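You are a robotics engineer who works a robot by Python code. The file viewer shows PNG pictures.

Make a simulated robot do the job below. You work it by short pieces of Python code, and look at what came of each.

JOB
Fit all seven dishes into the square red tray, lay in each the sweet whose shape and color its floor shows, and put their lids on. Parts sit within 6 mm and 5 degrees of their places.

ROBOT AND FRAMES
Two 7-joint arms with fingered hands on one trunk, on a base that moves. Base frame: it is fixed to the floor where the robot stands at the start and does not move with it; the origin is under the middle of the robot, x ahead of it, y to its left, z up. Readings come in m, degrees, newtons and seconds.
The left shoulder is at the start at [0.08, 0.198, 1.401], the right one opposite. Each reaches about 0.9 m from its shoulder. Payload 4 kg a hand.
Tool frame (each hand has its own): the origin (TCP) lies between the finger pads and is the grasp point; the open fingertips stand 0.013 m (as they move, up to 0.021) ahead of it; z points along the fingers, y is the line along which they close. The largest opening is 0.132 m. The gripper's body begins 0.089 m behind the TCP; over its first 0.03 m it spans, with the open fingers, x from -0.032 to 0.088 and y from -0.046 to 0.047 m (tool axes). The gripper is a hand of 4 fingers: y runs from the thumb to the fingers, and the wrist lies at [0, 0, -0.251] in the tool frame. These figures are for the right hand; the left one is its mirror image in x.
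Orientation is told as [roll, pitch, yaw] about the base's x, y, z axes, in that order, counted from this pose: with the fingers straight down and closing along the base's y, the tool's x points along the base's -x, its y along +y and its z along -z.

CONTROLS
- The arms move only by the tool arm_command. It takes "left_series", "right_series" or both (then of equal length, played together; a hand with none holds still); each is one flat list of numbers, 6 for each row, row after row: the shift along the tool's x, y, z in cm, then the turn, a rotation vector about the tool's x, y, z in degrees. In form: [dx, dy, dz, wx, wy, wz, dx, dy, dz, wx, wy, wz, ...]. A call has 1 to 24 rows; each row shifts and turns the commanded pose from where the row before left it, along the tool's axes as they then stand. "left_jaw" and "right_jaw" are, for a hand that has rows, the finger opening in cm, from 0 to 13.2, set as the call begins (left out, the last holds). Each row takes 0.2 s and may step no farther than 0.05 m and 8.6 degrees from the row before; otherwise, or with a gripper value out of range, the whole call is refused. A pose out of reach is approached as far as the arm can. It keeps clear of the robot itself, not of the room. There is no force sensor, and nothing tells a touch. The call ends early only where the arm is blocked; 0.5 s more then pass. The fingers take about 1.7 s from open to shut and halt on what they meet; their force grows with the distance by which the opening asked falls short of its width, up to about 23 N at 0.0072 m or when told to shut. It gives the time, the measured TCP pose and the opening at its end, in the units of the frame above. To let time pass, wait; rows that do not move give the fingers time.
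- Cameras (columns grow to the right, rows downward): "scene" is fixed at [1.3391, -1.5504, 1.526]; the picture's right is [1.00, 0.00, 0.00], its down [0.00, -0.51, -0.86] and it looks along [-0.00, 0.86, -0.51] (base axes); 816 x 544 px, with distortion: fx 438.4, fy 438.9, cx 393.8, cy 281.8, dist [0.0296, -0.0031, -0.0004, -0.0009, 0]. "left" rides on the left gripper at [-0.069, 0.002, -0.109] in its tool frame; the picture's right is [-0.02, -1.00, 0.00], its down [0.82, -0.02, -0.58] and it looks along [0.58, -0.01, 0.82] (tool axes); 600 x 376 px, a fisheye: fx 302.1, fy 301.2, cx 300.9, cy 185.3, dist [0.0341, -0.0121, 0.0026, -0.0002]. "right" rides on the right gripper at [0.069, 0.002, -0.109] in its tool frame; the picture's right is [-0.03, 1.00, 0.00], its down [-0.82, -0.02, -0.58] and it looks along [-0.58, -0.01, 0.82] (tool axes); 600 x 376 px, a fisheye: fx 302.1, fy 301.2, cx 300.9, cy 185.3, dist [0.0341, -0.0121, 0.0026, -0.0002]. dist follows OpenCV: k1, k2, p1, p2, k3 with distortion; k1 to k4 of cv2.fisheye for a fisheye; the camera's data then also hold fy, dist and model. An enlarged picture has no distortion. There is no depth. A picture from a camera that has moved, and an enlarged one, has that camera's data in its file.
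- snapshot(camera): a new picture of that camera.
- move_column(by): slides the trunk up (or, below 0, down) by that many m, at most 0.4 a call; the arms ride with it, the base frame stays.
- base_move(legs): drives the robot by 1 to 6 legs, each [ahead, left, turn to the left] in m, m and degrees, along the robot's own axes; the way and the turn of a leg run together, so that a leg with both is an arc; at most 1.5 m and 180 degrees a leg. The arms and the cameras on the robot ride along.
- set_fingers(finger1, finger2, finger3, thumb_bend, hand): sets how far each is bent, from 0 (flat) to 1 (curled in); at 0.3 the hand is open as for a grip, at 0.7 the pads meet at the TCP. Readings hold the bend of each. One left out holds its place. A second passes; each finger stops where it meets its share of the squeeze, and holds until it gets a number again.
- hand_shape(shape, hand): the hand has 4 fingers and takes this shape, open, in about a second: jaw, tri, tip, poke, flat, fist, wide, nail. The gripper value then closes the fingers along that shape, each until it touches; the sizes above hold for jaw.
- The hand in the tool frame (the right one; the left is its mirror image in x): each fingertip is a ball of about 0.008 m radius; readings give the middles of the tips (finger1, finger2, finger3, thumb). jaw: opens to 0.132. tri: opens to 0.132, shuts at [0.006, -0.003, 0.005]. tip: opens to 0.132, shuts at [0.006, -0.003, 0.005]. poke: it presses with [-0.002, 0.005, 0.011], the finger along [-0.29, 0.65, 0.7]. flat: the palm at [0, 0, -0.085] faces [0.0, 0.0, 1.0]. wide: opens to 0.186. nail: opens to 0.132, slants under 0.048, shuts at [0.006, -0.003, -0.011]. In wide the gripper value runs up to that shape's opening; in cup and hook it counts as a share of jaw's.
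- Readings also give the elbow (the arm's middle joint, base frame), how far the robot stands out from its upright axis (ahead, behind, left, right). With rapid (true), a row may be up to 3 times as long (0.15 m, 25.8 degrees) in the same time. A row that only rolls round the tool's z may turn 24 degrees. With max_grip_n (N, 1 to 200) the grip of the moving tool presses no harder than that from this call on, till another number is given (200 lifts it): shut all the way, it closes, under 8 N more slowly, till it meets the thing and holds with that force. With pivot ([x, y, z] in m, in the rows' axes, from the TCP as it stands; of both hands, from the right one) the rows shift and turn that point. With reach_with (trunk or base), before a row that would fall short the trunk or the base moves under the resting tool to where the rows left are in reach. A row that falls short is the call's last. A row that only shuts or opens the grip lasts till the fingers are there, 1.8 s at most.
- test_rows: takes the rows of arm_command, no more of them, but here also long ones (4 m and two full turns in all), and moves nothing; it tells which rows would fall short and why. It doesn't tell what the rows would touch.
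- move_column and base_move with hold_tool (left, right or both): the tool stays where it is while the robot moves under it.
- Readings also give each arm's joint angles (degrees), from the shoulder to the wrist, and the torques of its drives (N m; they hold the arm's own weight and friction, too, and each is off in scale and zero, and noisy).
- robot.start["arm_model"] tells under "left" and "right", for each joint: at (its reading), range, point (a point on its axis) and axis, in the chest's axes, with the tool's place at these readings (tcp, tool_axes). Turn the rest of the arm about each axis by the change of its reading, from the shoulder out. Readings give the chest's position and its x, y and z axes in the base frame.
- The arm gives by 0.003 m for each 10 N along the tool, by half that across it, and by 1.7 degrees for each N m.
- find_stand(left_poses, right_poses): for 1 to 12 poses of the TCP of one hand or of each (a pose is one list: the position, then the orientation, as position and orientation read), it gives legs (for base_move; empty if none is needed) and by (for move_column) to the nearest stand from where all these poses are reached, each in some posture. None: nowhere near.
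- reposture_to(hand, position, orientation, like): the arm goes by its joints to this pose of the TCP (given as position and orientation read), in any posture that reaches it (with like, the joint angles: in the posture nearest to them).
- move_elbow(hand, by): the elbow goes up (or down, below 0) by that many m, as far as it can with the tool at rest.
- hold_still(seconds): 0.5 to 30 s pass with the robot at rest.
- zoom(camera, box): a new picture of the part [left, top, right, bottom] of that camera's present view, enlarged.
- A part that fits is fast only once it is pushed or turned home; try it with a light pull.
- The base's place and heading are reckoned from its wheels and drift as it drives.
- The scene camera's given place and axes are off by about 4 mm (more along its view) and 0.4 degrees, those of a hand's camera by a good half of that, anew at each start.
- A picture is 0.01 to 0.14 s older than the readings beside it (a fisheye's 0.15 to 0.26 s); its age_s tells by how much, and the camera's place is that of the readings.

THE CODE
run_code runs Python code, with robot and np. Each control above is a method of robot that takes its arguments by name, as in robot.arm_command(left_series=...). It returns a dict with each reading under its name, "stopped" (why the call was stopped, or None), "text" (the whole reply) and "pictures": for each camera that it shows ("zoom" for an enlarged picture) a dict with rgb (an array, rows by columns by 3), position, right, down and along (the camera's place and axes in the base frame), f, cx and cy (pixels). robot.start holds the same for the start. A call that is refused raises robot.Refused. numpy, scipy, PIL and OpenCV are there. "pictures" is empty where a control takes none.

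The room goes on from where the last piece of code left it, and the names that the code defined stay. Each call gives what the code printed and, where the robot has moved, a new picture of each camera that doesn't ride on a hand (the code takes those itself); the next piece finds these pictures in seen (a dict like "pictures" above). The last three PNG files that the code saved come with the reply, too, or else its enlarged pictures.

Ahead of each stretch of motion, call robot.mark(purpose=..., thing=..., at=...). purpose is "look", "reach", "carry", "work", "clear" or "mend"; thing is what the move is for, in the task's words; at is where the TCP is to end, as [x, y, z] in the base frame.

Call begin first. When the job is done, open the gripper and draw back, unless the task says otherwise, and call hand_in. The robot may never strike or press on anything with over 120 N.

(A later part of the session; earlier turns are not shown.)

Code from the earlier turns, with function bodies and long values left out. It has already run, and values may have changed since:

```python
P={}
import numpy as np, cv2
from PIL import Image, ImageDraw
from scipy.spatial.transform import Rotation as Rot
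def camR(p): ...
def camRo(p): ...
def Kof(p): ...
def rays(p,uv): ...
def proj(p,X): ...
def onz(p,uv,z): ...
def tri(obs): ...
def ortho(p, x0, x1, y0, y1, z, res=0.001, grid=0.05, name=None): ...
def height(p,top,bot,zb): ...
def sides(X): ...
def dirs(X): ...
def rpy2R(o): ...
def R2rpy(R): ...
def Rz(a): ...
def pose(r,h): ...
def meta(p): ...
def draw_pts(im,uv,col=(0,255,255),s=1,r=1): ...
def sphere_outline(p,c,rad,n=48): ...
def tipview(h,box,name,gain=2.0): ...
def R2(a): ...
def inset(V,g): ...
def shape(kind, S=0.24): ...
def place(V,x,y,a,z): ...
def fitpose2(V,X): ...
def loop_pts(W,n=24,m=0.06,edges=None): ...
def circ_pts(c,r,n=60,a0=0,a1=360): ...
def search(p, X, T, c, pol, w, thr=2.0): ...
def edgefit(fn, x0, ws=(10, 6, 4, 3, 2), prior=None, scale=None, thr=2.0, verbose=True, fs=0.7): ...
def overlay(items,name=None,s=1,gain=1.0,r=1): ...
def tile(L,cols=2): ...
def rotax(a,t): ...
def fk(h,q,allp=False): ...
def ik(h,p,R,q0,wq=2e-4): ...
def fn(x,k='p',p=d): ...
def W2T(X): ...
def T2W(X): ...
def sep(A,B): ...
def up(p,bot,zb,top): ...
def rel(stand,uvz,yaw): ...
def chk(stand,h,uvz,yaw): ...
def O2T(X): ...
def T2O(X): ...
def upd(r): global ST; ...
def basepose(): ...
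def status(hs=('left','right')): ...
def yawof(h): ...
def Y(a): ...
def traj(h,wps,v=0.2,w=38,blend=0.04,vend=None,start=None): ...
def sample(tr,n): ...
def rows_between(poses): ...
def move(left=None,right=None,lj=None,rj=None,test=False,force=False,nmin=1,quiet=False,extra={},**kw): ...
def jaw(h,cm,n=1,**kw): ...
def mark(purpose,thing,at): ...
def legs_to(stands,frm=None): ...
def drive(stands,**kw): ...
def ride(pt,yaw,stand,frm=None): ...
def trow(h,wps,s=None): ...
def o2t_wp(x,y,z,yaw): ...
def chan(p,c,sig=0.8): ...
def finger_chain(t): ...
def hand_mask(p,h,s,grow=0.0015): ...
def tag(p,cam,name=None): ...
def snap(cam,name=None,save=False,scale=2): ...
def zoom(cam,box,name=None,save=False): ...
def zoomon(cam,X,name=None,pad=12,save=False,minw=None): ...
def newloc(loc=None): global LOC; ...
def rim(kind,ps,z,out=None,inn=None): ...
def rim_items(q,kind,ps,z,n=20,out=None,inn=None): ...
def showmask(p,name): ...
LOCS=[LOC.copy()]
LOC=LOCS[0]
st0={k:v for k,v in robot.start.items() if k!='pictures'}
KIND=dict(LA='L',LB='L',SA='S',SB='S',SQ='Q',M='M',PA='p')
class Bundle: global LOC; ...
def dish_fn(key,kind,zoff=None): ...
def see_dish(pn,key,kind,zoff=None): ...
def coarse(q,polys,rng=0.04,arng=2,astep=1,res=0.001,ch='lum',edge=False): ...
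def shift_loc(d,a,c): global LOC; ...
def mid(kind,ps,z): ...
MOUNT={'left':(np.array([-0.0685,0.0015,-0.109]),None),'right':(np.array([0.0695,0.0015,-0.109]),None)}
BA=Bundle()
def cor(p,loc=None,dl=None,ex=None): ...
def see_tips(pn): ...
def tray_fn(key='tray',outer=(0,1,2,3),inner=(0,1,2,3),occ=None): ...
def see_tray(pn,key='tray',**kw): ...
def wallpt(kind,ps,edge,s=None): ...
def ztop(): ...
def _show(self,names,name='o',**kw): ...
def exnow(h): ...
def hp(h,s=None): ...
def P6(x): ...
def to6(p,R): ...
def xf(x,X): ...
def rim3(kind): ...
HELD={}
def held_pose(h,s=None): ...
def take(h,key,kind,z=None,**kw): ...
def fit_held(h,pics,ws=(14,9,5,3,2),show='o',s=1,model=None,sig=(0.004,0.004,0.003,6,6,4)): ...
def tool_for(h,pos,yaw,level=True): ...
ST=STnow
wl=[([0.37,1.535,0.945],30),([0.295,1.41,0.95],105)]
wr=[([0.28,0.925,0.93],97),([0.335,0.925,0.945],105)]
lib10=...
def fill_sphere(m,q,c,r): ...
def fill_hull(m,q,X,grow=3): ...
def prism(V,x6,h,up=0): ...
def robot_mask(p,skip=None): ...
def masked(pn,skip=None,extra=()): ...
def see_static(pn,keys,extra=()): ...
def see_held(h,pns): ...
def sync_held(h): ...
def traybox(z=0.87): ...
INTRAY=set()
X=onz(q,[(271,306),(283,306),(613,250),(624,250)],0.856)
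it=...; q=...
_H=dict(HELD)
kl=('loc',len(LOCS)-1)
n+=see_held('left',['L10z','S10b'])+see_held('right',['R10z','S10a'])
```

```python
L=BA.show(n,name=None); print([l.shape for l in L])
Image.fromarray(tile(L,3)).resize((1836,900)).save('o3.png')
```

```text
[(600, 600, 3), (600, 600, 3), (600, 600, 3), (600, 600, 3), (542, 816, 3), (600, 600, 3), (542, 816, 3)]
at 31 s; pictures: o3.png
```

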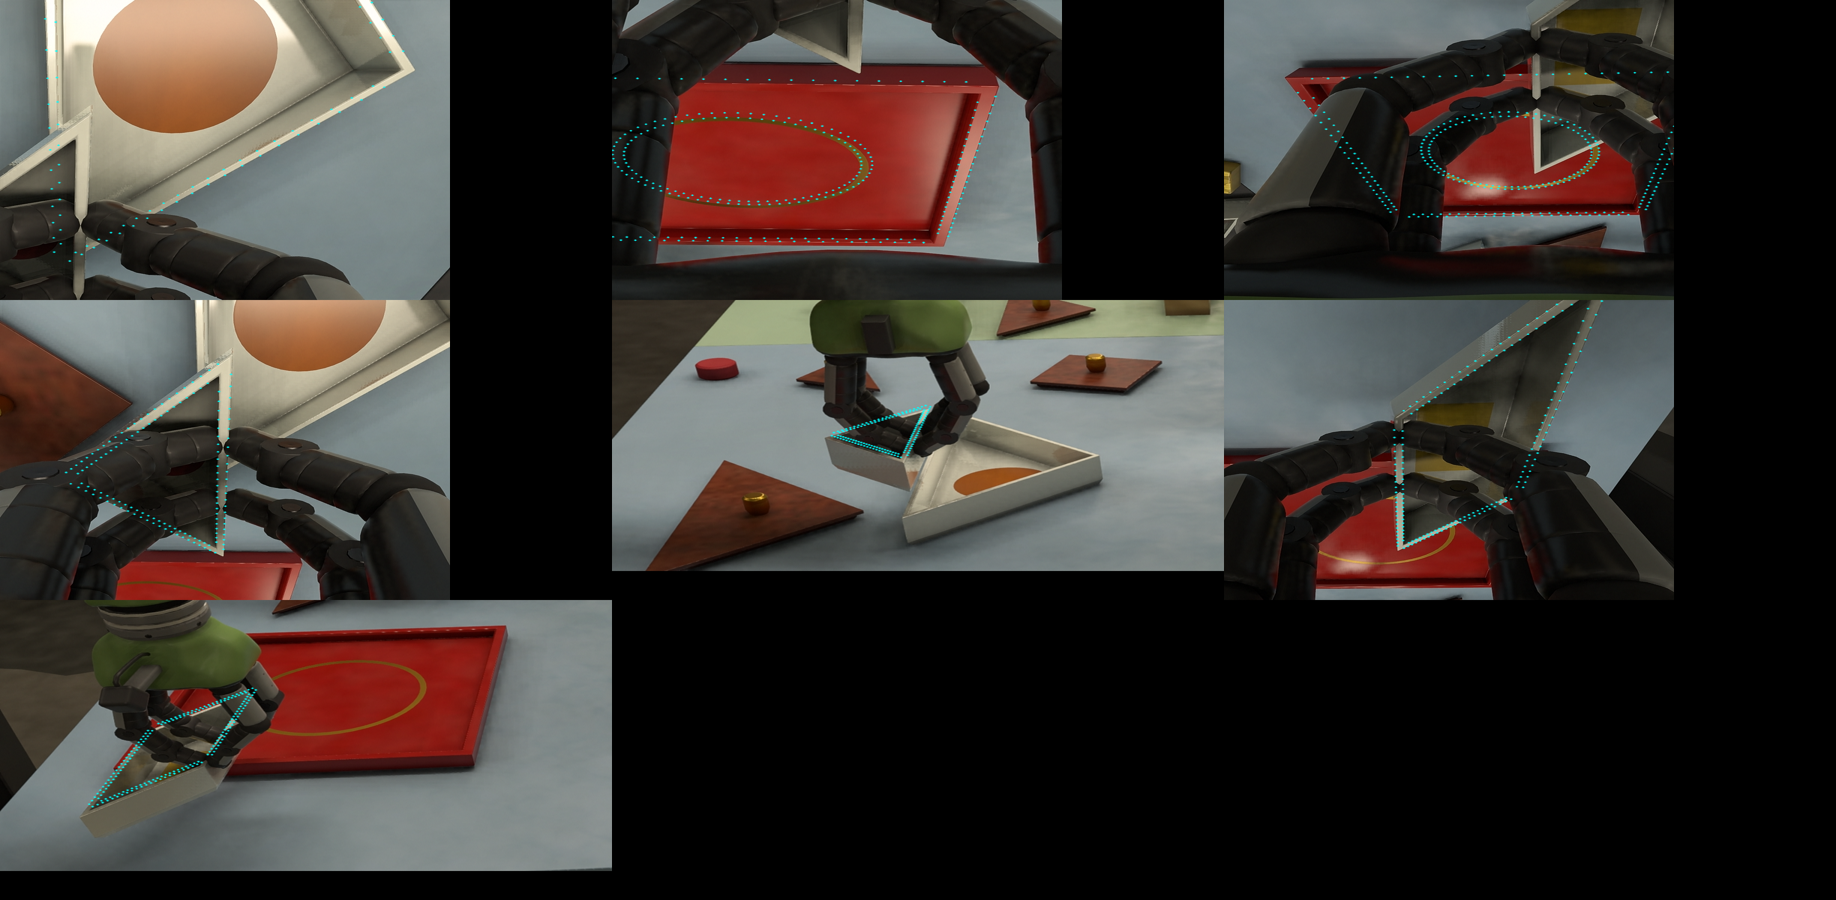

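```python
lib11=r'''
def tile(L,cols=None):
    if len(L)==1: return L[0]
    cols=cols or (2 if len(L)<=4 else 3); rows=[]
    for k in range(0,len(L),cols):
        r=L[k:k+cols]; h=max(i.shape[0] for i in r); rows.append(np.hstack([np.pad(i,((0,h-i.shape[0]),(0,4),(0,0))) for i in r]))
    w=max(r.shape[1] for r in rows); out=np.vstack([np.pad(r,((0,4),(0,w-r.shape[1]),(0,0))) for r in rows])
    f=min(1,1900/max(out.shape[:2])); return out if f==1 else cv2.resize(out,None,fx=f,fy=f,interpolation=cv2.INTER_AREA)
def loc_from(pts):
    """pts: (picture, pixel, table point)"""
    global LOC
    A=[];B=[]
    for pn,uv,X in pts:
        A.append(T2O(onz(cor(P[pn]),[uv],X[2])[0])[:2]); B.append(X[:2])
    L=fitpose2(np.array(B),np.array(A)) if len(pts)>1 else np.r_[A[0]-R2(LOC[2])@B[0],LOC[2]]
    LOCS[-1]=L; LOC=L; BA.add(('loc',len(LOCS)-1),L,[0.05,0.05,2]); print('loc',L,'res',(O2T(np.array(A))-np.array(B)).round(4).tolist())
def drop(names):
    for n in names: BA.obs.pop(n,None)
'''
open('lib.py','a').write(lib11); exec(lib11)
drop(n)
for k in [k for k in BA.x if k[0]=='held' or (k[0]=='ex' and k[2]==ST['time_s'])]: BA.x.pop(k); BA.pr.pop(k)
BA.solve(iters=2)
C=place(shape('T',0.2623),*BA.x['tray'],0.8685); A=rim('L',BA.x['LA'],ztop(),0.0007)[0]
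loc_from([('L10b',(515,173),C[2]),('L10b',(443,492),C[1]),('R10b',(83,155),C[1]),('L10a',(552,141),A[2])])
n=see_static('L10a',['LA'])+see_static('L10b',['ring','tray'])+see_static('R10b',['ring','tray'])
BA.run(n,ws=(6,4,3))
n+=see_held('left',['L10z','S10b'])+see_held('right',['R10z','S10a'])
BA.run(n,ws=(6,4,3,2))
BA.p('cal_left','cal_right','cal_scene','zt','hd','ins','trd','ring',kl,'LA','tray')
sync_held('left');sync_held('right'); status()
BA.show(n);
```

```text
loc [ 0.8132 -1.0361  5.5321] res [[0.0006, -0.0017], [-0.0002, -0.0035], [-0.0005, 0.0002], [0.0001, 0.0049]]
  L10a:LA: 37/120 inl 37 med 0.30;  L10b:ring: 99/140 inl 93 med 0.49;  L10b:tray: 98/168 inl 82 med 0.41;  R10b:ring: 61/140 inl 50 med 0.62;  R10b:tray: 41/168 inl 40 med 0.24;
  L10a:LA: 40/120 inl 39 med 0.25;  L10b:ring: 99/140 inl 92 med 0.51;  L10b:tray: 98/168 inl 79 med 0.39;  R10b:ring: 60/140 inl 44 med 0.66;  R10b:tray: 42/168 inl 42 med 0.18;  L10z:heldleft: 59/144 inl 53 med 0.27;  S10b:heldleft: 26/144 inl 13 med 0.80;  R10z:heldright: 125/192 inl 116 med 0.18;  S10a:heldright: 40/192 inl 36 med 0.38;
cal_left [ 0.0005 -0.0004  0.0027 -0.0419  0.0573 -0.231 ] +- [0.0005 0.0003 0.001  0.0835 0.0743 0.0958]
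cal_right [ 0.0003 -0.0017  0.0007  0.0589  0.1238 -0.011 ] +- [0.0006 0.0004 0.001  0.1029 0.0784 0.0988]
cal_scene [ 0.0006 -0.0048  0.0029 -0.187  -0.094  -0.0783] +- [0.0013 0.0011 0.0017 0.0249 0.0588 0.0481]
zt [0.8519] +- [0.0014]
hd [0.0317] +- [0.0011]
ins [0.0007 0.0038] +- [0.0001 0.    ]
trd [0.262  0.2467 0.0175 0.0061] +- [0.0004 0.0004 0.0011 0.0011]
ring [0.0695 0.0755] +- [0.0001 0.0001]
('loc', 2) [ 0.8131 -1.0344  5.4186] +- [0.0009 0.0008 0.109 ]
LA [  0.2877   0.6581 -89.7482] +- [0.0005 0.0006 0.1075]
tray [0.197  0.2853 0.0477] +- [0.0003 0.0003 0.0297]
left held at [ 0.2429  0.5872  0.9515 -2.1493 -0.6574 89.9532] in tool [  0.0013   0.0183  -0.001   -2.2297   0.8437 179.7667]
right held at [  0.1448   0.11     0.9419   3.9828   0.0933 -90.6172] in tool [0.0003 0.0282 0.0017 3.9451 0.0137 0.2752]
left [0.2612 0.5884 0.9505] [ 0.08  0.19 89.72] gap 0.0004 q [-11.1, -12.6, 55.1, 66.1, 127.2, 139.0, -42.3]
right [0.173  0.1101 0.9437] [-0.04 -0.11 89.66] gap 0.0003 q [28.0, -29.1, 64.5, 71.8, 128.6, 136.6, -79.2]
base [-0.213  0.474 -0.119] chest z 1.4028 t 31.2 stopped None
at 31 s; pictures: o.png
```

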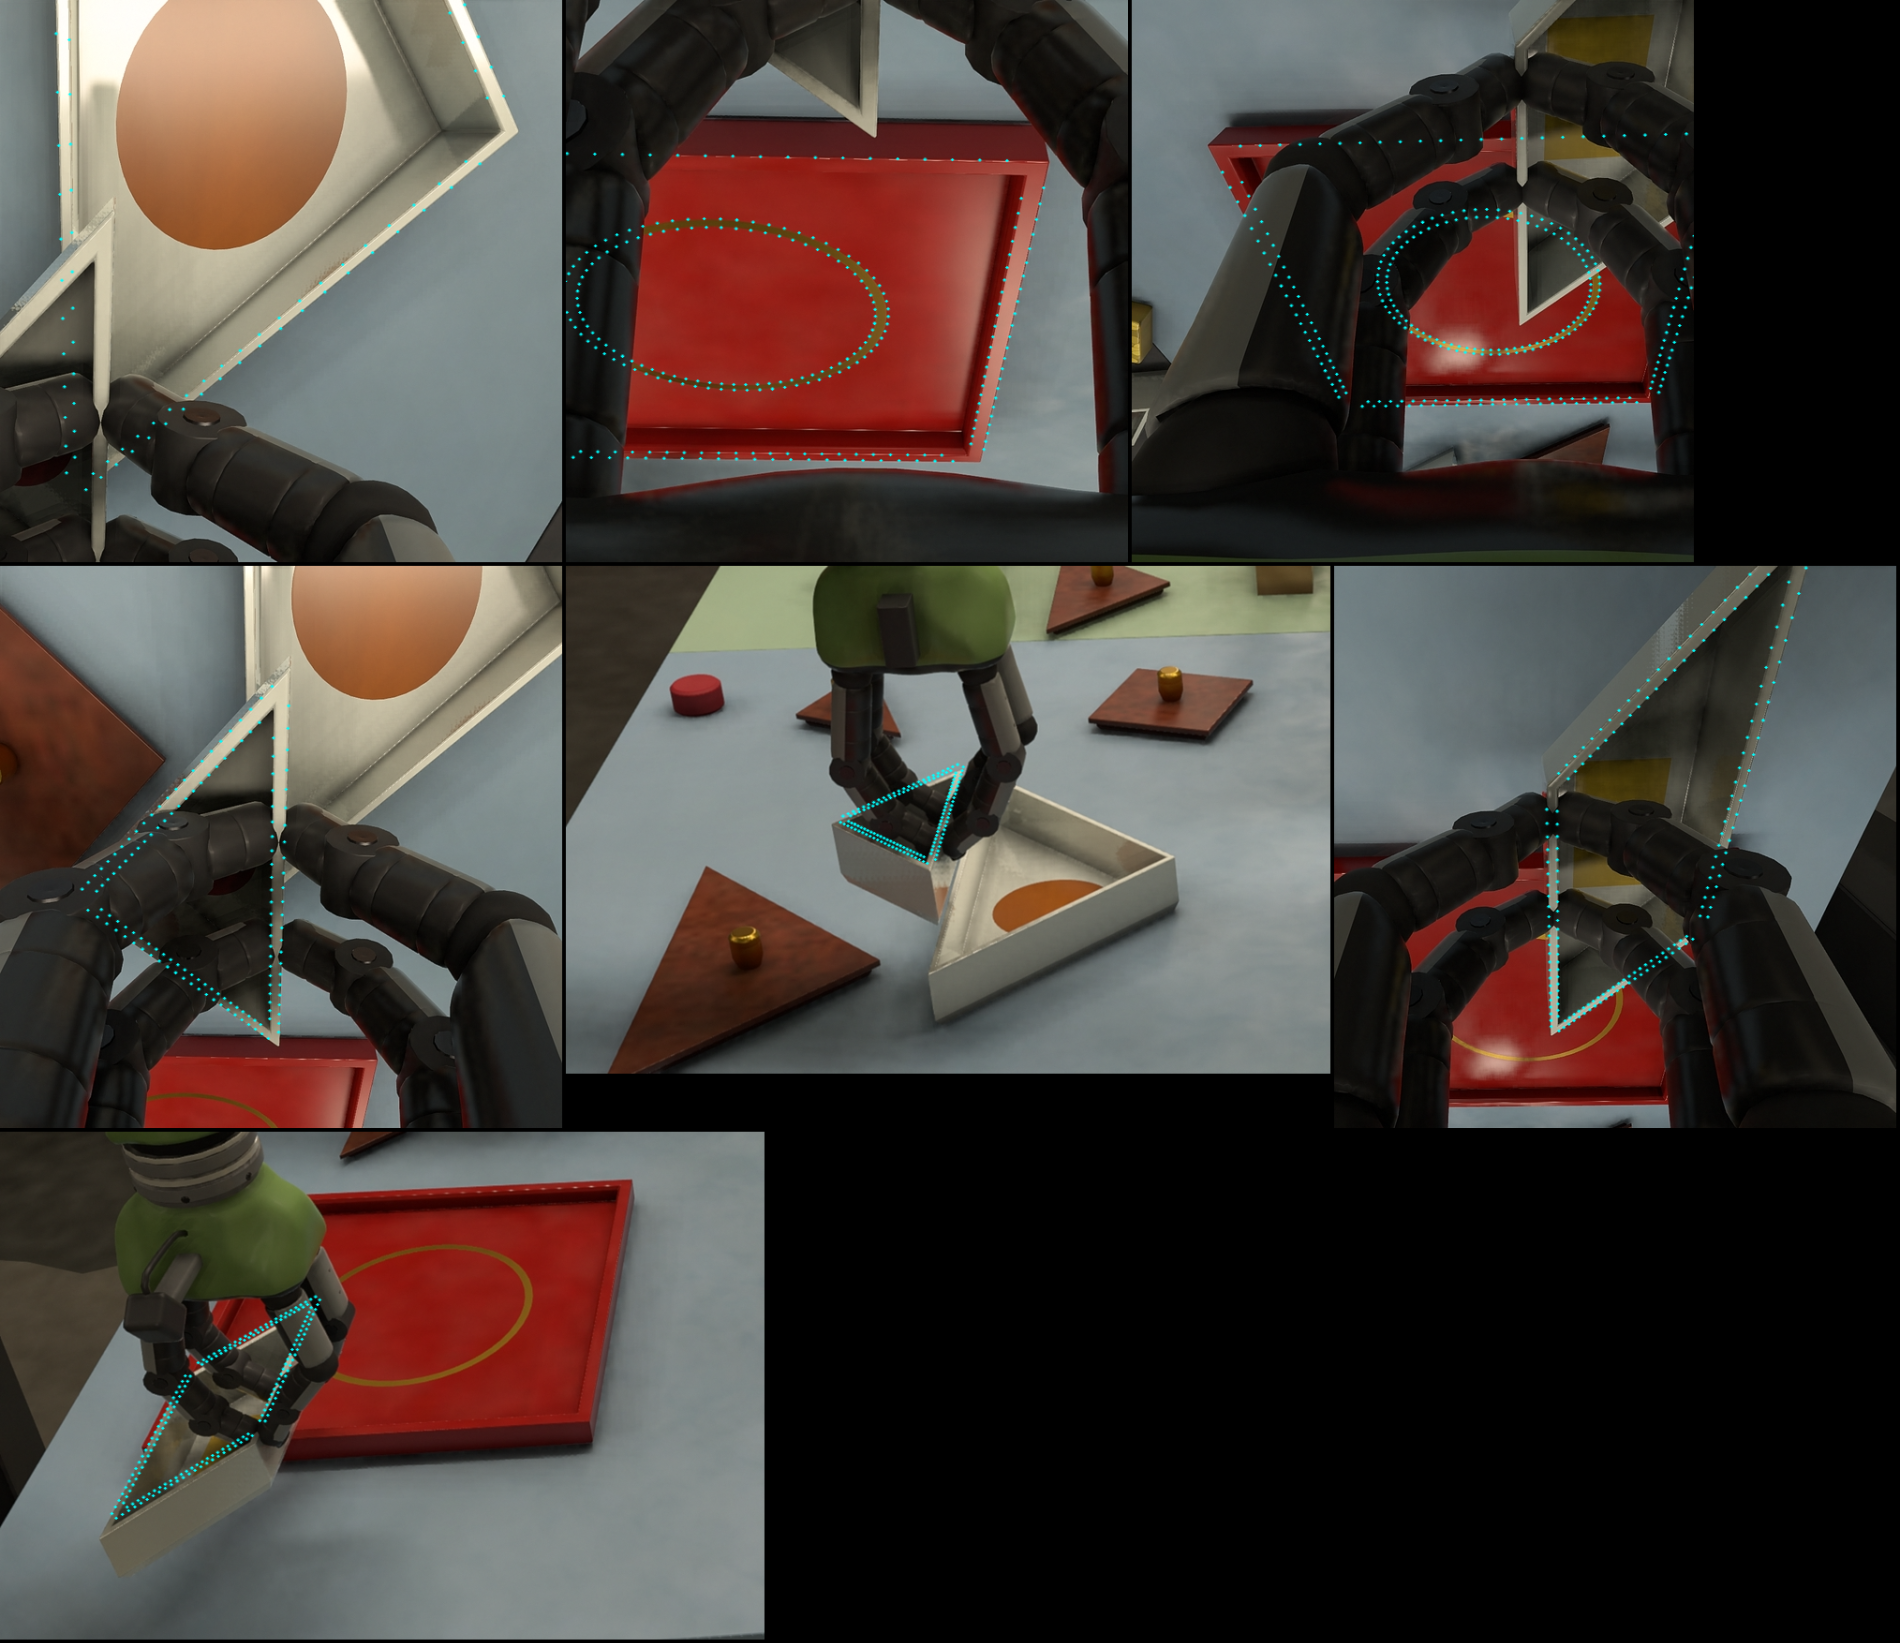

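```python
lib12=r'''
def see_point(name,pn,uv,keys,fn,sig=1.0):
    p=P[pn]; BA.extra[name]=dict(keys=BA.vkeys(p)+list(keys),r=lambda x:(proj(BA.pic(p,x),fn(x))[0]-np.array(uv))/sig)
def held_corner(h,i):
    k=('held',h,ST['time_s']); kind=HELD[h]['kind']; return [k,'ins'],lambda x:xf(x[k],place(inset(shape(kind),x['ins'][0]),0,0,0,0))[i]
def dish_corner(k,i):
    return [k,'ins','zt','hd','trd'],lambda x:rim(KIND[k],x[k],x['zt'][0]+x['hd'][0]+(x['trd'][3] if k in INTRAY else 0),*x['ins'])[0][i]
'''
open('lib.py','a').write(lib12); exec(lib12)
drop(['S10b:heldleft','S10a:heldright','L10a:LA'])
see_point('p1','S10a',(106,434),*held_corner('right',1))
see_point('p2','S10b',(283,276),*held_corner('left',2))
see_point('p3','S10b',(392,326),*held_corner('left',0))
see_point('p4','L10a',(552,141),*dish_corner('LA',2))
BA.solve(iters=4); print({k:o['r'](BA.x).round(1) for k,o in BA.extra.items()})
BA.p('cal_left','cal_right','cal_scene','zt','hd','ins','trd','ring',kl,'LA','tray')
n=see_static('L10a',['LA'])+see_static('L10b',['ring','tray'])+see_static('R10b',['ring','tray'])+see_held('left',['L10z','S10b'])+see_held('right',['R10z','S10a'])
BA.run(n,ws=(4,3)); BA.extra.clear(); BA.run(list(BA.obs),ws=(3,2))
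BA.p('cal_left','cal_right','cal_scene','zt','hd','ins','trd','ring',kl,'LA','tray')
for k in BA.x:
    if k[0]=='ex': print(k,BA.x[k].round(4))
sync_held('left');sync_held('right'); status()
BA.show(n);
```

```text
{'p1': array([ 1.1, -1. ]), 'p2': array([ 2.8, -0.6]), 'p3': array([-1. , -1.4]), 'p4': array([ 1.2, -0.1])}
cal_left [-0.0001 -0.0004  0.0018  0.0242  0.0685 -0.2119] +- [0.0005 0.0003 0.001  0.0847 0.0767 0.0977]
cal_right [ 0.0014 -0.0017  0.0003  0.0636 -0.0424  0.0534] +- [0.0006 0.0004 0.0009 0.1073 0.084  0.1002]
cal_scene [ 0.     -0.0055  0.0035 -0.1851 -0.0876 -0.0962] +- [0.0013 0.001  0.0017 0.0251 0.0603 0.0483]
zt [0.8527] +- [0.0014]
hd [0.0318] +- [0.0011]
ins [0.0007 0.0038] +- [0.0001 0.0001]
trd [0.2617 0.2464 0.0175 0.0061] +- [0.0004 0.0004 0.0011 0.0011]
ring [0.0694 0.0754] +- [0.0001 0.0001]
('loc', 2) [ 0.8131 -1.0329  5.4098] +- [0.001  0.0009 0.1144]
LA [  0.2876   0.6576 -89.8031] +- [0.0005 0.0007 0.1215]
tray [0.197  0.2853 0.048 ] +- [0.0003 0.0003 0.0297]
  L10a:LA: 39/120 inl 38 med 0.26;  L10b:ring: 99/140 inl 86 med 0.52;  L10b:tray: 98/168 inl 80 med 0.40;  R10b:ring: 61/140 inl 39 med 0.71;  R10b:tray: 41/168 inl 41 med 0.24;  L10z:heldleft: 59/144 inl 28 med 1.02;  S10b:heldleft: 40/144 inl 27 med 0.19;  R10z:heldright: 116/192 inl 87 med 0.38;  S10a:heldright: 79/192 inl 68 med 0.36;
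  s_a:LA: 120/120 inl 120 med 0.15;  s_b:SA: 120/120 inl 120 med 0.13;  s_c:SQ: 160/160 inl 160 med 0.14;  s_d:LB: 120/120 inl 120 med 0.29;  s_d:SB: 101/120 inl 96 med 0.39;  s_d:PA: 160/160 inl 160 med 0.30;  s_e:M: 120/120 inl 120 med 0.17;  L1z:SB: 120/120 inl 102 med 0.40;  L1z:PA: 160/160 inl 160 med 0.15;  R1z:SB: 115/120 inl 115 med 0.20;  R1z:PA: 88/160 inl 82 med 0.20;  R1z2:LB: 49/120 inl 49 med 0.15;  L1t:tips: 37/64 inl 27 med 0.52;  R1t:tips: 38/64 inl 25 med 0.81;  s_g:tray: 144/144 inl 144 med 0.12;  R2z:PA: 116/160 inl 113 med 0.23;  R2z:SB: 119/120 inl 119 med 0.15;  L5z:SB: 74/120 inl 73 med 0.38;  s_g:ring: 140/140 inl 132 med 0.36;  L10b:ring: 99/140 inl 91 med 0.51;  L10b:tray: 98/168 inl 77 med 0.37;  R10b:ring: 59/140 inl 42 med 0.75;  R10b:tray: 40/168 inl 40 med 0.20;  L10z:heldleft: 52/144 inl 36 med 0.52;  R10z:heldright: 104/192 inl 81 med 0.37;  L10a:LA: 41/120 inl 39 med 0.29;  S10b:heldleft: 36/144 inl 31 med 0.19;  S10a:heldright: 79/192 inl 73 med 0.42;
cal_left [ 0.0002 -0.0005  0.0023 -0.0168  0.0544 -0.226 ] +- [0.0004 0.0003 0.0009 0.0841 0.0743 0.0914]
cal_right [ 0.0009 -0.0017  0.0005  0.0704  0.0267  0.035 ] +- [0.0005 0.0003 0.0009 0.1033 0.0835 0.0947]
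cal_scene [-0.     -0.0051  0.0038 -0.1813 -0.0857 -0.0942] +- [0.0013 0.001  0.0017 0.0249 0.0591 0.0481]
zt [0.8524] +- [0.0013]
hd [0.0318] +- [0.0011]
ins [0.0007 0.0038] +- [0.0001 0.    ]
trd [0.2617 0.2463 0.0175 0.0061] +- [0.0004 0.0004 0.0011 0.0011]
ring [0.0694 0.0754] +- [0.0001 0.0001]
('loc', 2) [ 0.8134 -1.0333  5.4347] +- [0.0009 0.0008 0.1062]
LA [  0.2876   0.6577 -89.7605] +- [0.0005 0.0006 0.1055]
tray [0.197  0.2853 0.0482] +- [0.0003 0.0003 0.0297]
('ex', 'left', 8.3) [-0.0003  0.0001  0.      0.0057  0.0368 -0.0381]
('ex', 'right', 8.3) [-0.0007 -0.0005 -0.0004 -0.0122  0.0214  0.0306]
('ex', 'right', 10.2) [ 0.0008  0.0006 -0.0002 -0.05    0.0202  0.0095]
('ex', 'right', 13.3) [0. 0. 0. 0. 0. 0.]
('ex', 'right', 14.8) [0. 0. 0. 0. 0. 0.]
('ex', 'right', 18.9) [0. 0. 0. 0. 0. 0.]
('ex', 'left', 18.9) [ 0.0002 -0.0002  0.0002 -0.0037  0.0031  0.0047]
('ex', 'right', 20.3) [0. 0. 0. 0. 0. 0.]
('ex', 'left', 23.1) [0. 0. 0. 0. 0. 0.]
('ex', 'left', 24.1) [0. 0. 0. 0. 0. 0.]
('ex', 'right', 24.1) [0. 0. 0. 0. 0. 0.]
('ex', 'left', 27.2) [0. 0. 0. 0. 0. 0.]
('ex', 'right', 27.2) [0. 0. 0. 0. 0. 0.]
('ex', 'left', 31.2) [ 0.0001 -0.     -0.0003  0.0265 -0.0151  0.0548]
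('ex', 'right', 31.2) [-0.0001  0.      0.0006  0.063  -0.0468 -0.0398]
left held at [ 0.2423  0.5859  0.9479 -0.9115  1.9442 89.2478] in tool [   0.0017    0.0187    0.0026   -0.9926   -1.7685 -179.5252]
right held at [  0.143    0.1074   0.9394   2.8213   3.7668 -92.1139] in tool [ 0.0016  0.0296  0.0043  2.7739 -3.6067  1.7425]
left [0.261  0.5875 0.9504] [ 0.08  0.18 89.72] gap 0.0004 q [-11.1, -12.6, 55.1, 66.1, 127.2, 139.0, -42.3]
right [0.1725 0.1088 0.9438] [-0.05 -0.16 89.63] gap 0.0003 q [28.0, -29.1, 64.5, 71.8, 128.6, 136.6, -79.2]
base [-0.213  0.473 -0.135] chest z 1.4028 t 31.2 stopped None
at 31 s; pictures: o.png
```

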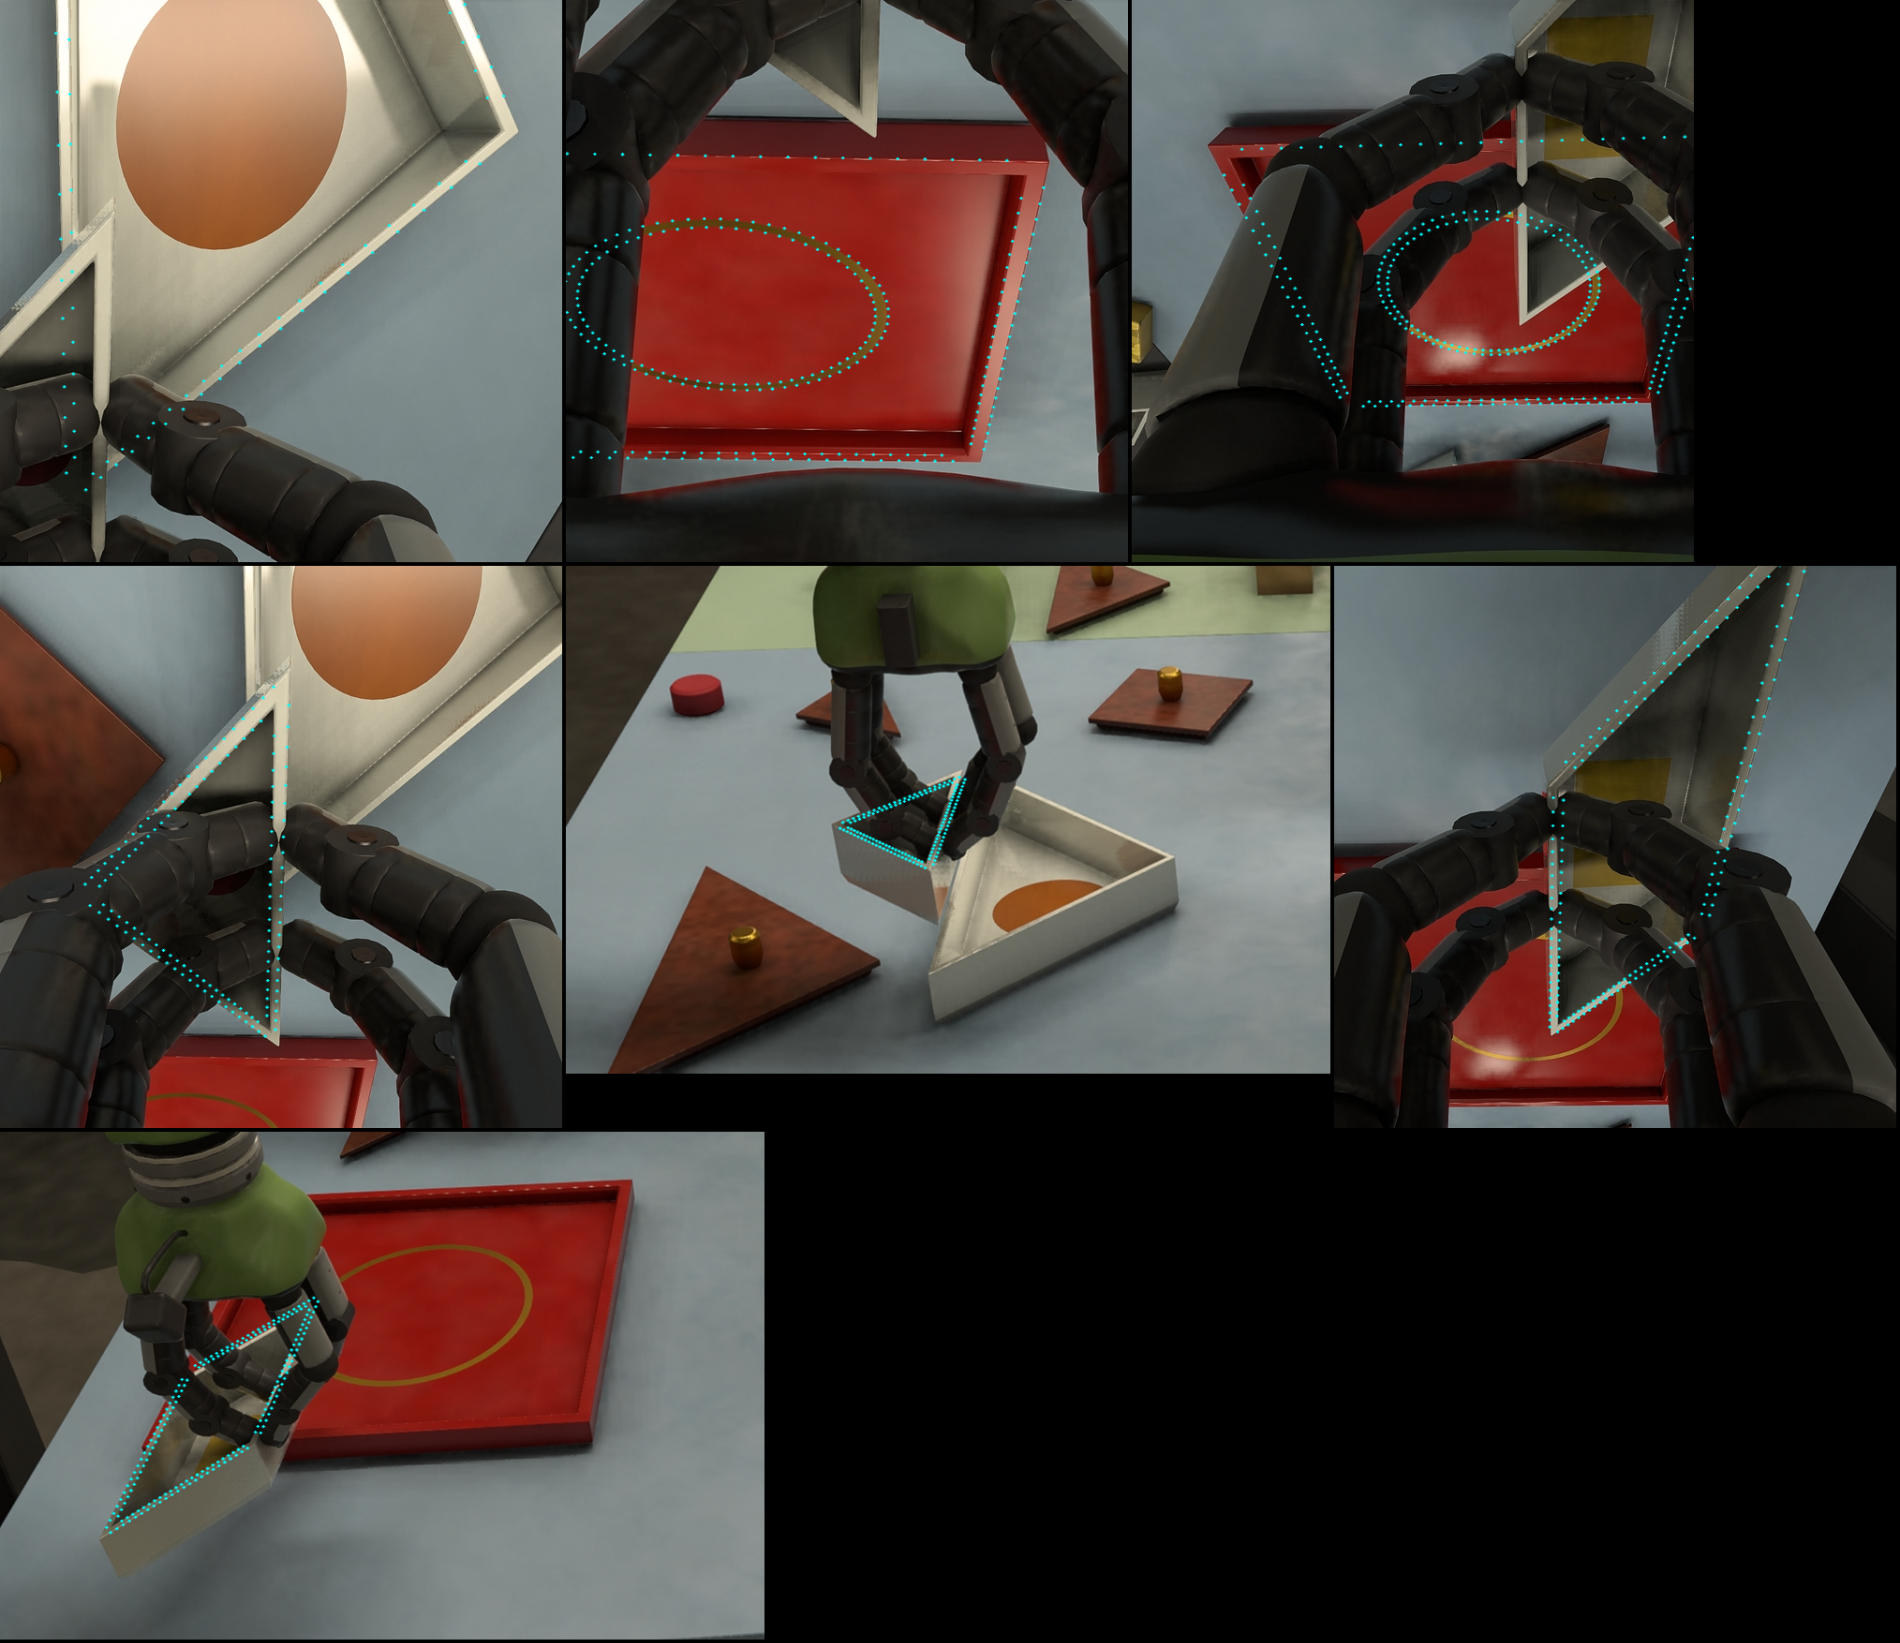

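```python
r=robot.snapshot(camera='left'); print(r['text']); print(list(r.keys()))
for nm,cam,box in (('L10a','left',[250,0,490,170]),('R10b','right',[100,140,410,350]),('L10z','left',[150,0,450,300])):
    p=zoom(cam,box); a_=cv2.cvtColor(p['rgb'],cv2.COLOR_RGB2GRAY).astype(np.float32); b_=cv2.cvtColor(P[nm]['rgb'],cv2.COLOR_RGB2GRAY).astype(np.float32)
    print(nm,p['age_s'],P[nm]['age_s'],np.abs(a_-b_).mean(),cv2.phaseCorrelate(a_,b_),p['position'],P[nm]['position'])
print(P['S10a']['age_s'],P['L10']['age_s'])
```

```text
taken
['stopped', 'text', 'taken', 'pictures']
L10a 0.215 0.215 4.9461308 ((0.004691620886035253, 0.0003401773906261951), 0.9793468883514405) [ 1.01   -0.355   1.0603] [ 1.01   -0.355   1.0603]
R10b 0.262 0.262 5.24985 ((0.005723498451288833, -0.0013007310614057133), 0.9876582143147786) [ 0.979  -0.979   1.0525] [ 0.979  -0.979   1.0525]
L10z 0.215 0.215 8.149561 ((-0.0026488358706160398, -0.0002140353128083916), 0.9916338887532552) [ 1.01   -0.355   1.0603] [ 1.01   -0.355   1.0603]
0.058 0.215
at 31 s; pictures: 144_zoom.png, 145_zoom.png, 146_zoom.png
```

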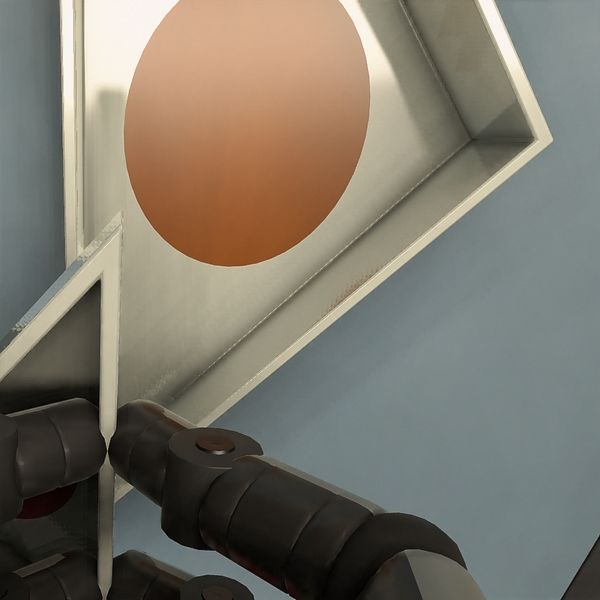

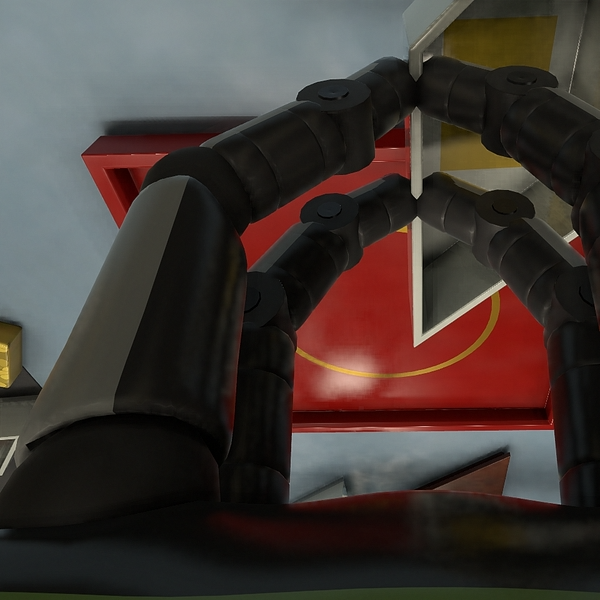

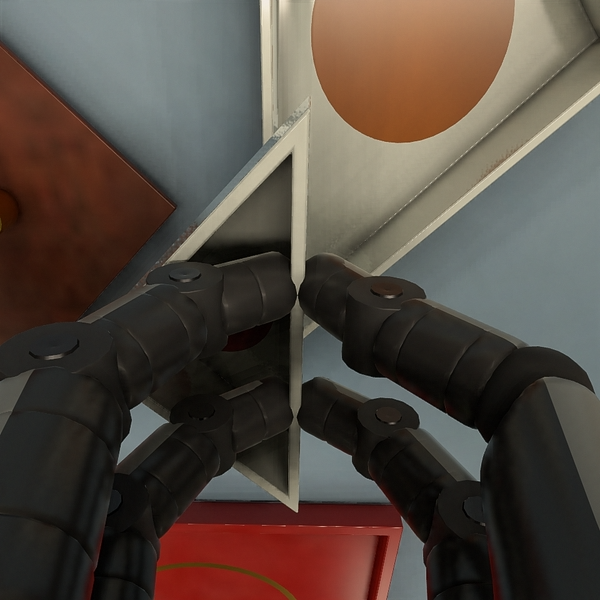

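```python
drop(n)
for k in [k for k in BA.x if k[0]=='held']: BA.x.pop(k); BA.pr.pop(k)
upd(robot.hold_still(seconds=0.5)); status()
old={k:P[k] for k in ('L10a','L10b','R10b','L10z','R10z','S10a','S10b')}
zoom('left',[250,0,490,170],'L10a'); zoom('left',[200,230,380,376],'L10b'); zoom('right',[100,140,410,350],'R10b'); zoom('left',[150,0,450,300],'L10z'); zoom('right',[170,0,500,330],'R10z')
zoomon('scene',np.vstack([traybox(),[hp('right')[0]-[0.05,0.1,0.03]]]),'S10a'); zoomon('scene',[hp('left')[0]],'S10b')
for nm,box in (('L10a',(300,50,590,380)),('L10b',(150,170,520,500)),('R10b',(300,350,540,480))):
    g_=lambda p:cv2.cvtColor(p['rgb'],cv2.COLOR_RGB2GRAY).astype(np.float32)[box[1]:box[3],box[0]:box[2]]
    print(nm,cv2.phaseCorrelate(g_(P[nm]),g_(old[nm])))
```

```text
left [0.2634 0.5899 0.9501] [ 0.1   0.4  89.77] gap 0.0004 q [-11.3, -12.7, 55.1, 66.2, 127.1, 139.1, -42.2]
right [0.1729 0.1116 0.9437] [ 0.1   0.   89.67] gap 0.0003 q [28.2, -29.1, 64.5, 71.7, 128.6, 136.5, -79.3]
base [-0.214  0.472 -0.335] chest z 1.4029 t 31.7 stopped None
L10a ((-0.01564290230683696, 0.38089499592373954), 0.36005599064297145)
L10b ((-0.05732135665832061, 0.656713111299041), 0.5972234562626592)
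R10b ((0.862242705192088, -3.117826068769375), 0.6389791017697182)
at 32 s; pictures: scene, 152_zoom.png, 154_zoom.png, 156_zoom.png
```

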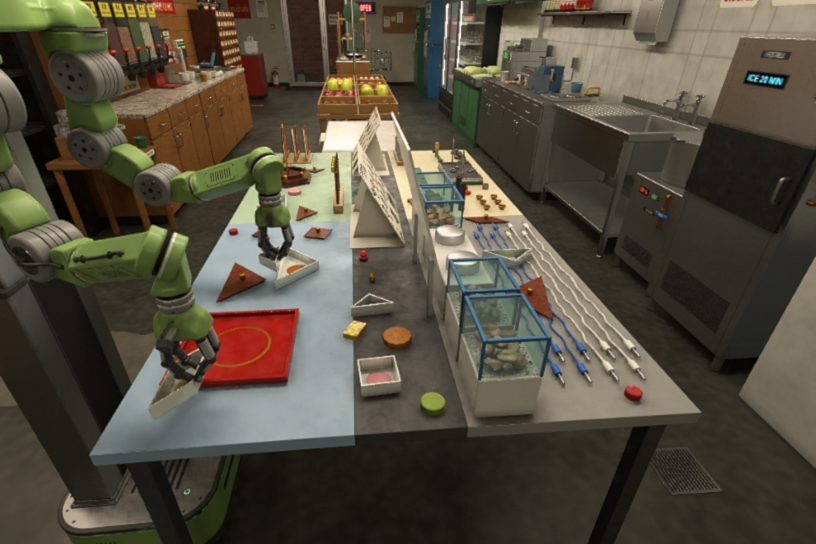

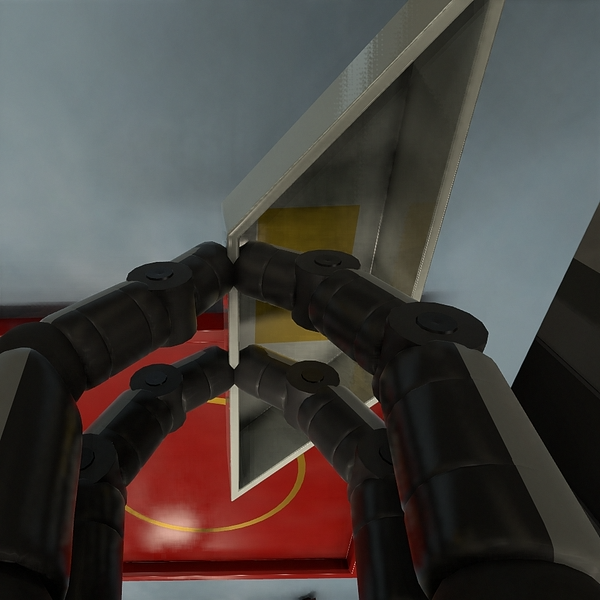

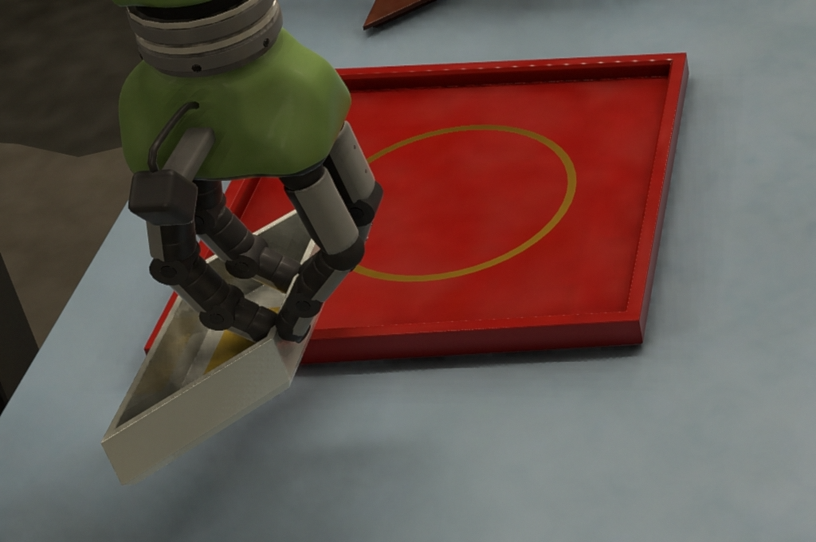

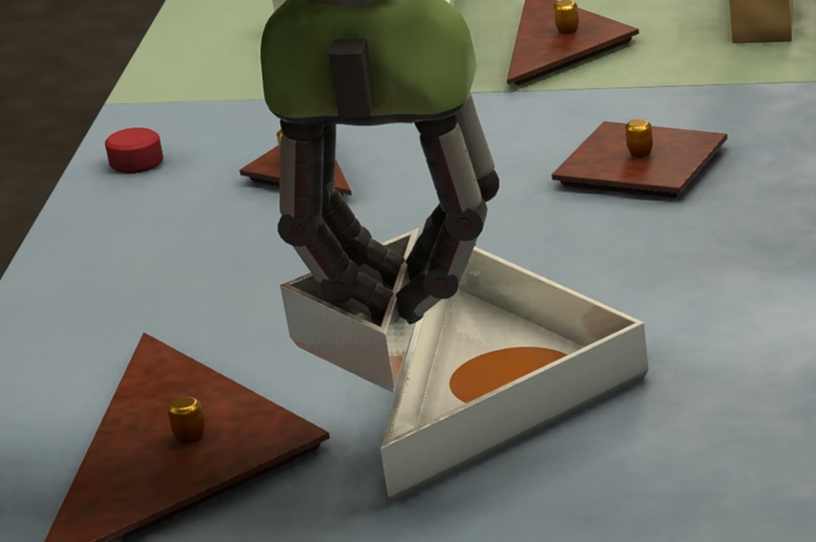

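```python
lib13=r'''
def vkeys(s,p):
    if p['cam']=='scene': return ['cal_scene']
    k=('ex',p['cam'],p['st']['time_s'])
    if k not in s.x:
        # the camera's place is a second, independent reading of the hand's pose
        tp,tR=p['tool']; pc,Rc=MOUNT[p['cam']]; R2_=camRo(p).T@Rc.T; p2=np.array(p['position'])-R2_@pc
        e=np.r_[(p2-tp)/2,np.degrees(Rot.from_matrix(R2_@tR.T).as_rotvec())/2]; s.add(k,e,[8e-4]*3+[0.08]*3)
    kl=('loc',p['loc'])
    if kl not in s.x: s.add(kl,LOCS[p['loc']],[0.05,0.05,2])
    return ['cal_'+p['cam'],kl,k]
Bundle.vkeys=vkeys
'''
open('lib.py','a').write(lib13); exec(lib13)
for k in [k for k in BA.x if k[0]=='ex']:
    if not any(k in o['keys'] for o in BA.obs.values()): BA.x.pop(k); BA.pr.pop(k)
    else: BA.pr[k]=(BA.pr[k][0],np.array([3e-3,3e-3,1e-3,0.15,0.15,0.3]) if k[2]==8.3 else np.array([1e-3]*3+[0.1]*3))
HELD['right']['rel']=(np.array([0.0003,0.0282,0.0017]),Rot.from_euler('xyz',[3.9,0,0.3],degrees=True).as_matrix()@np.diag([1,-1,-1]))
HELD['left']['rel']=(np.array([0.0007,0.0182,-0.0015]),Rot.from_euler('xyz',[-2,0.4,179.8],degrees=True).as_matrix()@np.diag([1,-1,-1]))
n=see_static('L10b',['ring','tray'])+see_static('R10b',['ring','tray'])+see_held('left',['L10z'])+see_held('right',['R10z'])
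BA.run(n,ws=(6,4,3))
see_point('p1','S10a',(102,443),*held_corner('right',1))
see_point('p2','S10b',(280,286),*held_corner('left',2))
see_point('p3','S10b',(387,333),*held_corner('left',0))
see_point('p4','L10a',(552,141),*dish_corner('LA',2))
print({k:o['r'](BA.x).round(1) for k,o in BA.extra.items()})
BA.solve(iters=4); print({k:o['r'](BA.x).round(1) for k,o in BA.extra.items()})
n+=see_static('L10a',['LA'])+see_held('left',['S10b'])+see_held('right',['S10a'])
BA.run(n,ws=(4,3)); BA.extra.clear(); BA.run(list(BA.obs),ws=(3,2))
BA.p('cal_left','cal_right','cal_scene','zt','hd','ins','trd','ring',kl,'LA','tray')
for k in BA.x:
    if k[0]=='ex': print(k,BA.x[k].round(4))
sync_held('left');sync_held('right'); status()
BA.show(n);
```

```text
L10b:ring: 99/140 inl 95 med 0.53;  L10b:tray: 98/168 inl 83 med 0.38;  R10b:ring: 61/140 inl 55 med 0.64;  R10b:tray: 42/168 inl 42 med 0.21;  L10z:heldleft: 61/144 inl 57 med 0.27;  R10z:heldright: 127/192 inl 116 med 0.20;
{'p1': array([-0.1, -2.1]), 'p2': array([-1.3,  1.6]), 'p3': array([-2.5,  3.6]), 'p4': array([ 15.5, -19.2])}
{'p1': array([-0.2, -0.5]), 'p2': array([ 1.2, -0.4]), 'p3': array([-1. , -0.5]), 'p4': array([ 1. , -0.2])}
  L10b:ring: 99/140 inl 81 med 0.52;  L10b:tray: 98/168 inl 63 med 0.63;  R10b:ring: 61/140 inl 59 med 0.61;  R10b:tray: 42/168 inl 42 med 0.25;  L10z:heldleft: 60/144 inl 46 med 0.55;  R10z:heldright: 125/192 inl 117 med 0.18;  L10a:LA: 34/120 inl 26 med 0.65;  S10b:heldleft: 58/144 inl 49 med 0.44;  S10a:heldright: 90/192 inl 88 med 0.55;
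  s_a:LA: 120/120 inl 120 med 0.13;  s_b:SA: 120/120 inl 120 med 0.14;  s_c:SQ: 160/160 inl 160 med 0.13;  s_d:LB: 120/120 inl 120 med 0.26;  s_d:SB: 101/120 inl 96 med 0.38;  s_d:PA: 160/160 inl 160 med 0.27;  s_e:M: 120/120 inl 120 med 0.17;  L1z:SB: 120/120 inl 102 med 0.41;  L1z:PA: 160/160 inl 160 med 0.16;  R1z:SB: 115/120 inl 114 med 0.16;  R1z:PA: 88/160 inl 80 med 0.23;  R1z2:LB: 49/120 inl 49 med 0.13;  L1t:tips: 23/64 inl 18 med 0.34;  R1t:tips: 40/64 inl 24 med 0.76;  s_g:tray: 144/144 inl 143 med 0.14;  R2z:PA: 116/160 inl 114 med 0.14;  R2z:SB: 119/120 inl 119 med 0.12;  L5z:SB: 74/120 inl 73 med 0.36;  s_g:ring: 140/140 inl 135 med 0.38;  L10b:ring: 99/140 inl 89 med 0.53;  L10b:tray: 98/168 inl 76 med 0.42;  R10b:ring: 61/140 inl 54 med 0.64;  R10b:tray: 42/168 inl 42 med 0.25;  L10z:heldleft: 59/144 inl 55 med 0.29;  R10z:heldright: 123/192 inl 119 med 0.19;  L10a:LA: 42/120 inl 41 med 0.31;  S10b:heldleft: 58/144 inl 50 med 0.35;  S10a:heldright: 91/192 inl 90 med 0.44;
cal_left [-0.     -0.0009  0.0017 -0.0648  0.0355 -0.0707] +- [0.0005 0.0004 0.001  0.0968 0.081  0.1242]
cal_right [ 0.0008 -0.0018  0.0005  0.0282  0.0795  0.0926] +- [0.0005 0.0003 0.001  0.1094 0.0827 0.1259]
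cal_scene [-0.0003 -0.0056  0.0032 -0.1861 -0.0674 -0.0958] +- [0.0013 0.0011 0.0019 0.026  0.0593 0.0479]
zt [0.8528] +- [0.0014]
hd [0.0317] +- [0.0011]
ins [0.0007 0.0038] +- [0.0001 0.0001]
trd [0.2618 0.2464 0.0176 0.0062] +- [0.0004 0.0005 0.0011 0.0011]
ring [0.0694 0.0755] +- [0.0001 0.0002]
('loc', 2) [ 0.8131 -1.0291  5.321 ] +- [0.0011 0.0009 0.131 ]
LA [  0.2877   0.658  -89.7535] +- [0.0005 0.0007 0.1045]
tray [0.197  0.2853 0.0481] +- [0.0003 0.0003 0.0297]
('ex', 'left', 8.3) [-0.0007  0.      0.     -0.0159 -0.0022 -0.0021]
('ex', 'right', 8.3) [-0.0014 -0.0009 -0.0001  0.0784 -0.0322 -0.0079]
('ex', 'right', 10.2) [ 0.0004  0.0005  0.0003 -0.0543  0.0386 -0.0147]
('ex', 'left', 18.9) [-0.0002 -0.0004  0.0002 -0.0041  0.0062  0.0126]
('ex', 'left', 31.7) [-0.0014 -0.0004 -0.0007  0.0051  0.0401 -0.0742]
('ex', 'right', 31.7) [-0.0004 -0.0007 -0.0004  0.0571 -0.0128  0.1055]
left held at [ 0.2427  0.5853  0.951  -1.3662  0.6639 90.0112] in tool [  0.0007   0.0179  -0.0016  -1.5071  -0.2731 179.7945]
right held at [  0.1439   0.1064   0.9415   3.466    0.5951 -90.6915] in tool [ 0.0007  0.0282  0.0019  3.5486 -0.5403  0.5752]
left [0.2606 0.586  0.9494] [ 0.14  0.39 89.81] gap 0.0004 q [-11.3, -12.7, 55.1, 66.2, 127.1, 139.1, -42.2]
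right [0.1721 0.107  0.9433] [ 0.08 -0.06 89.88] gap 0.0003 q [28.2, -29.1, 64.5, 71.7, 128.6, 136.5, -79.3]
base [-0.215  0.468 -0.221] chest z 1.4029 t 31.7 stopped None
at 32 s; pictures: o.png
```

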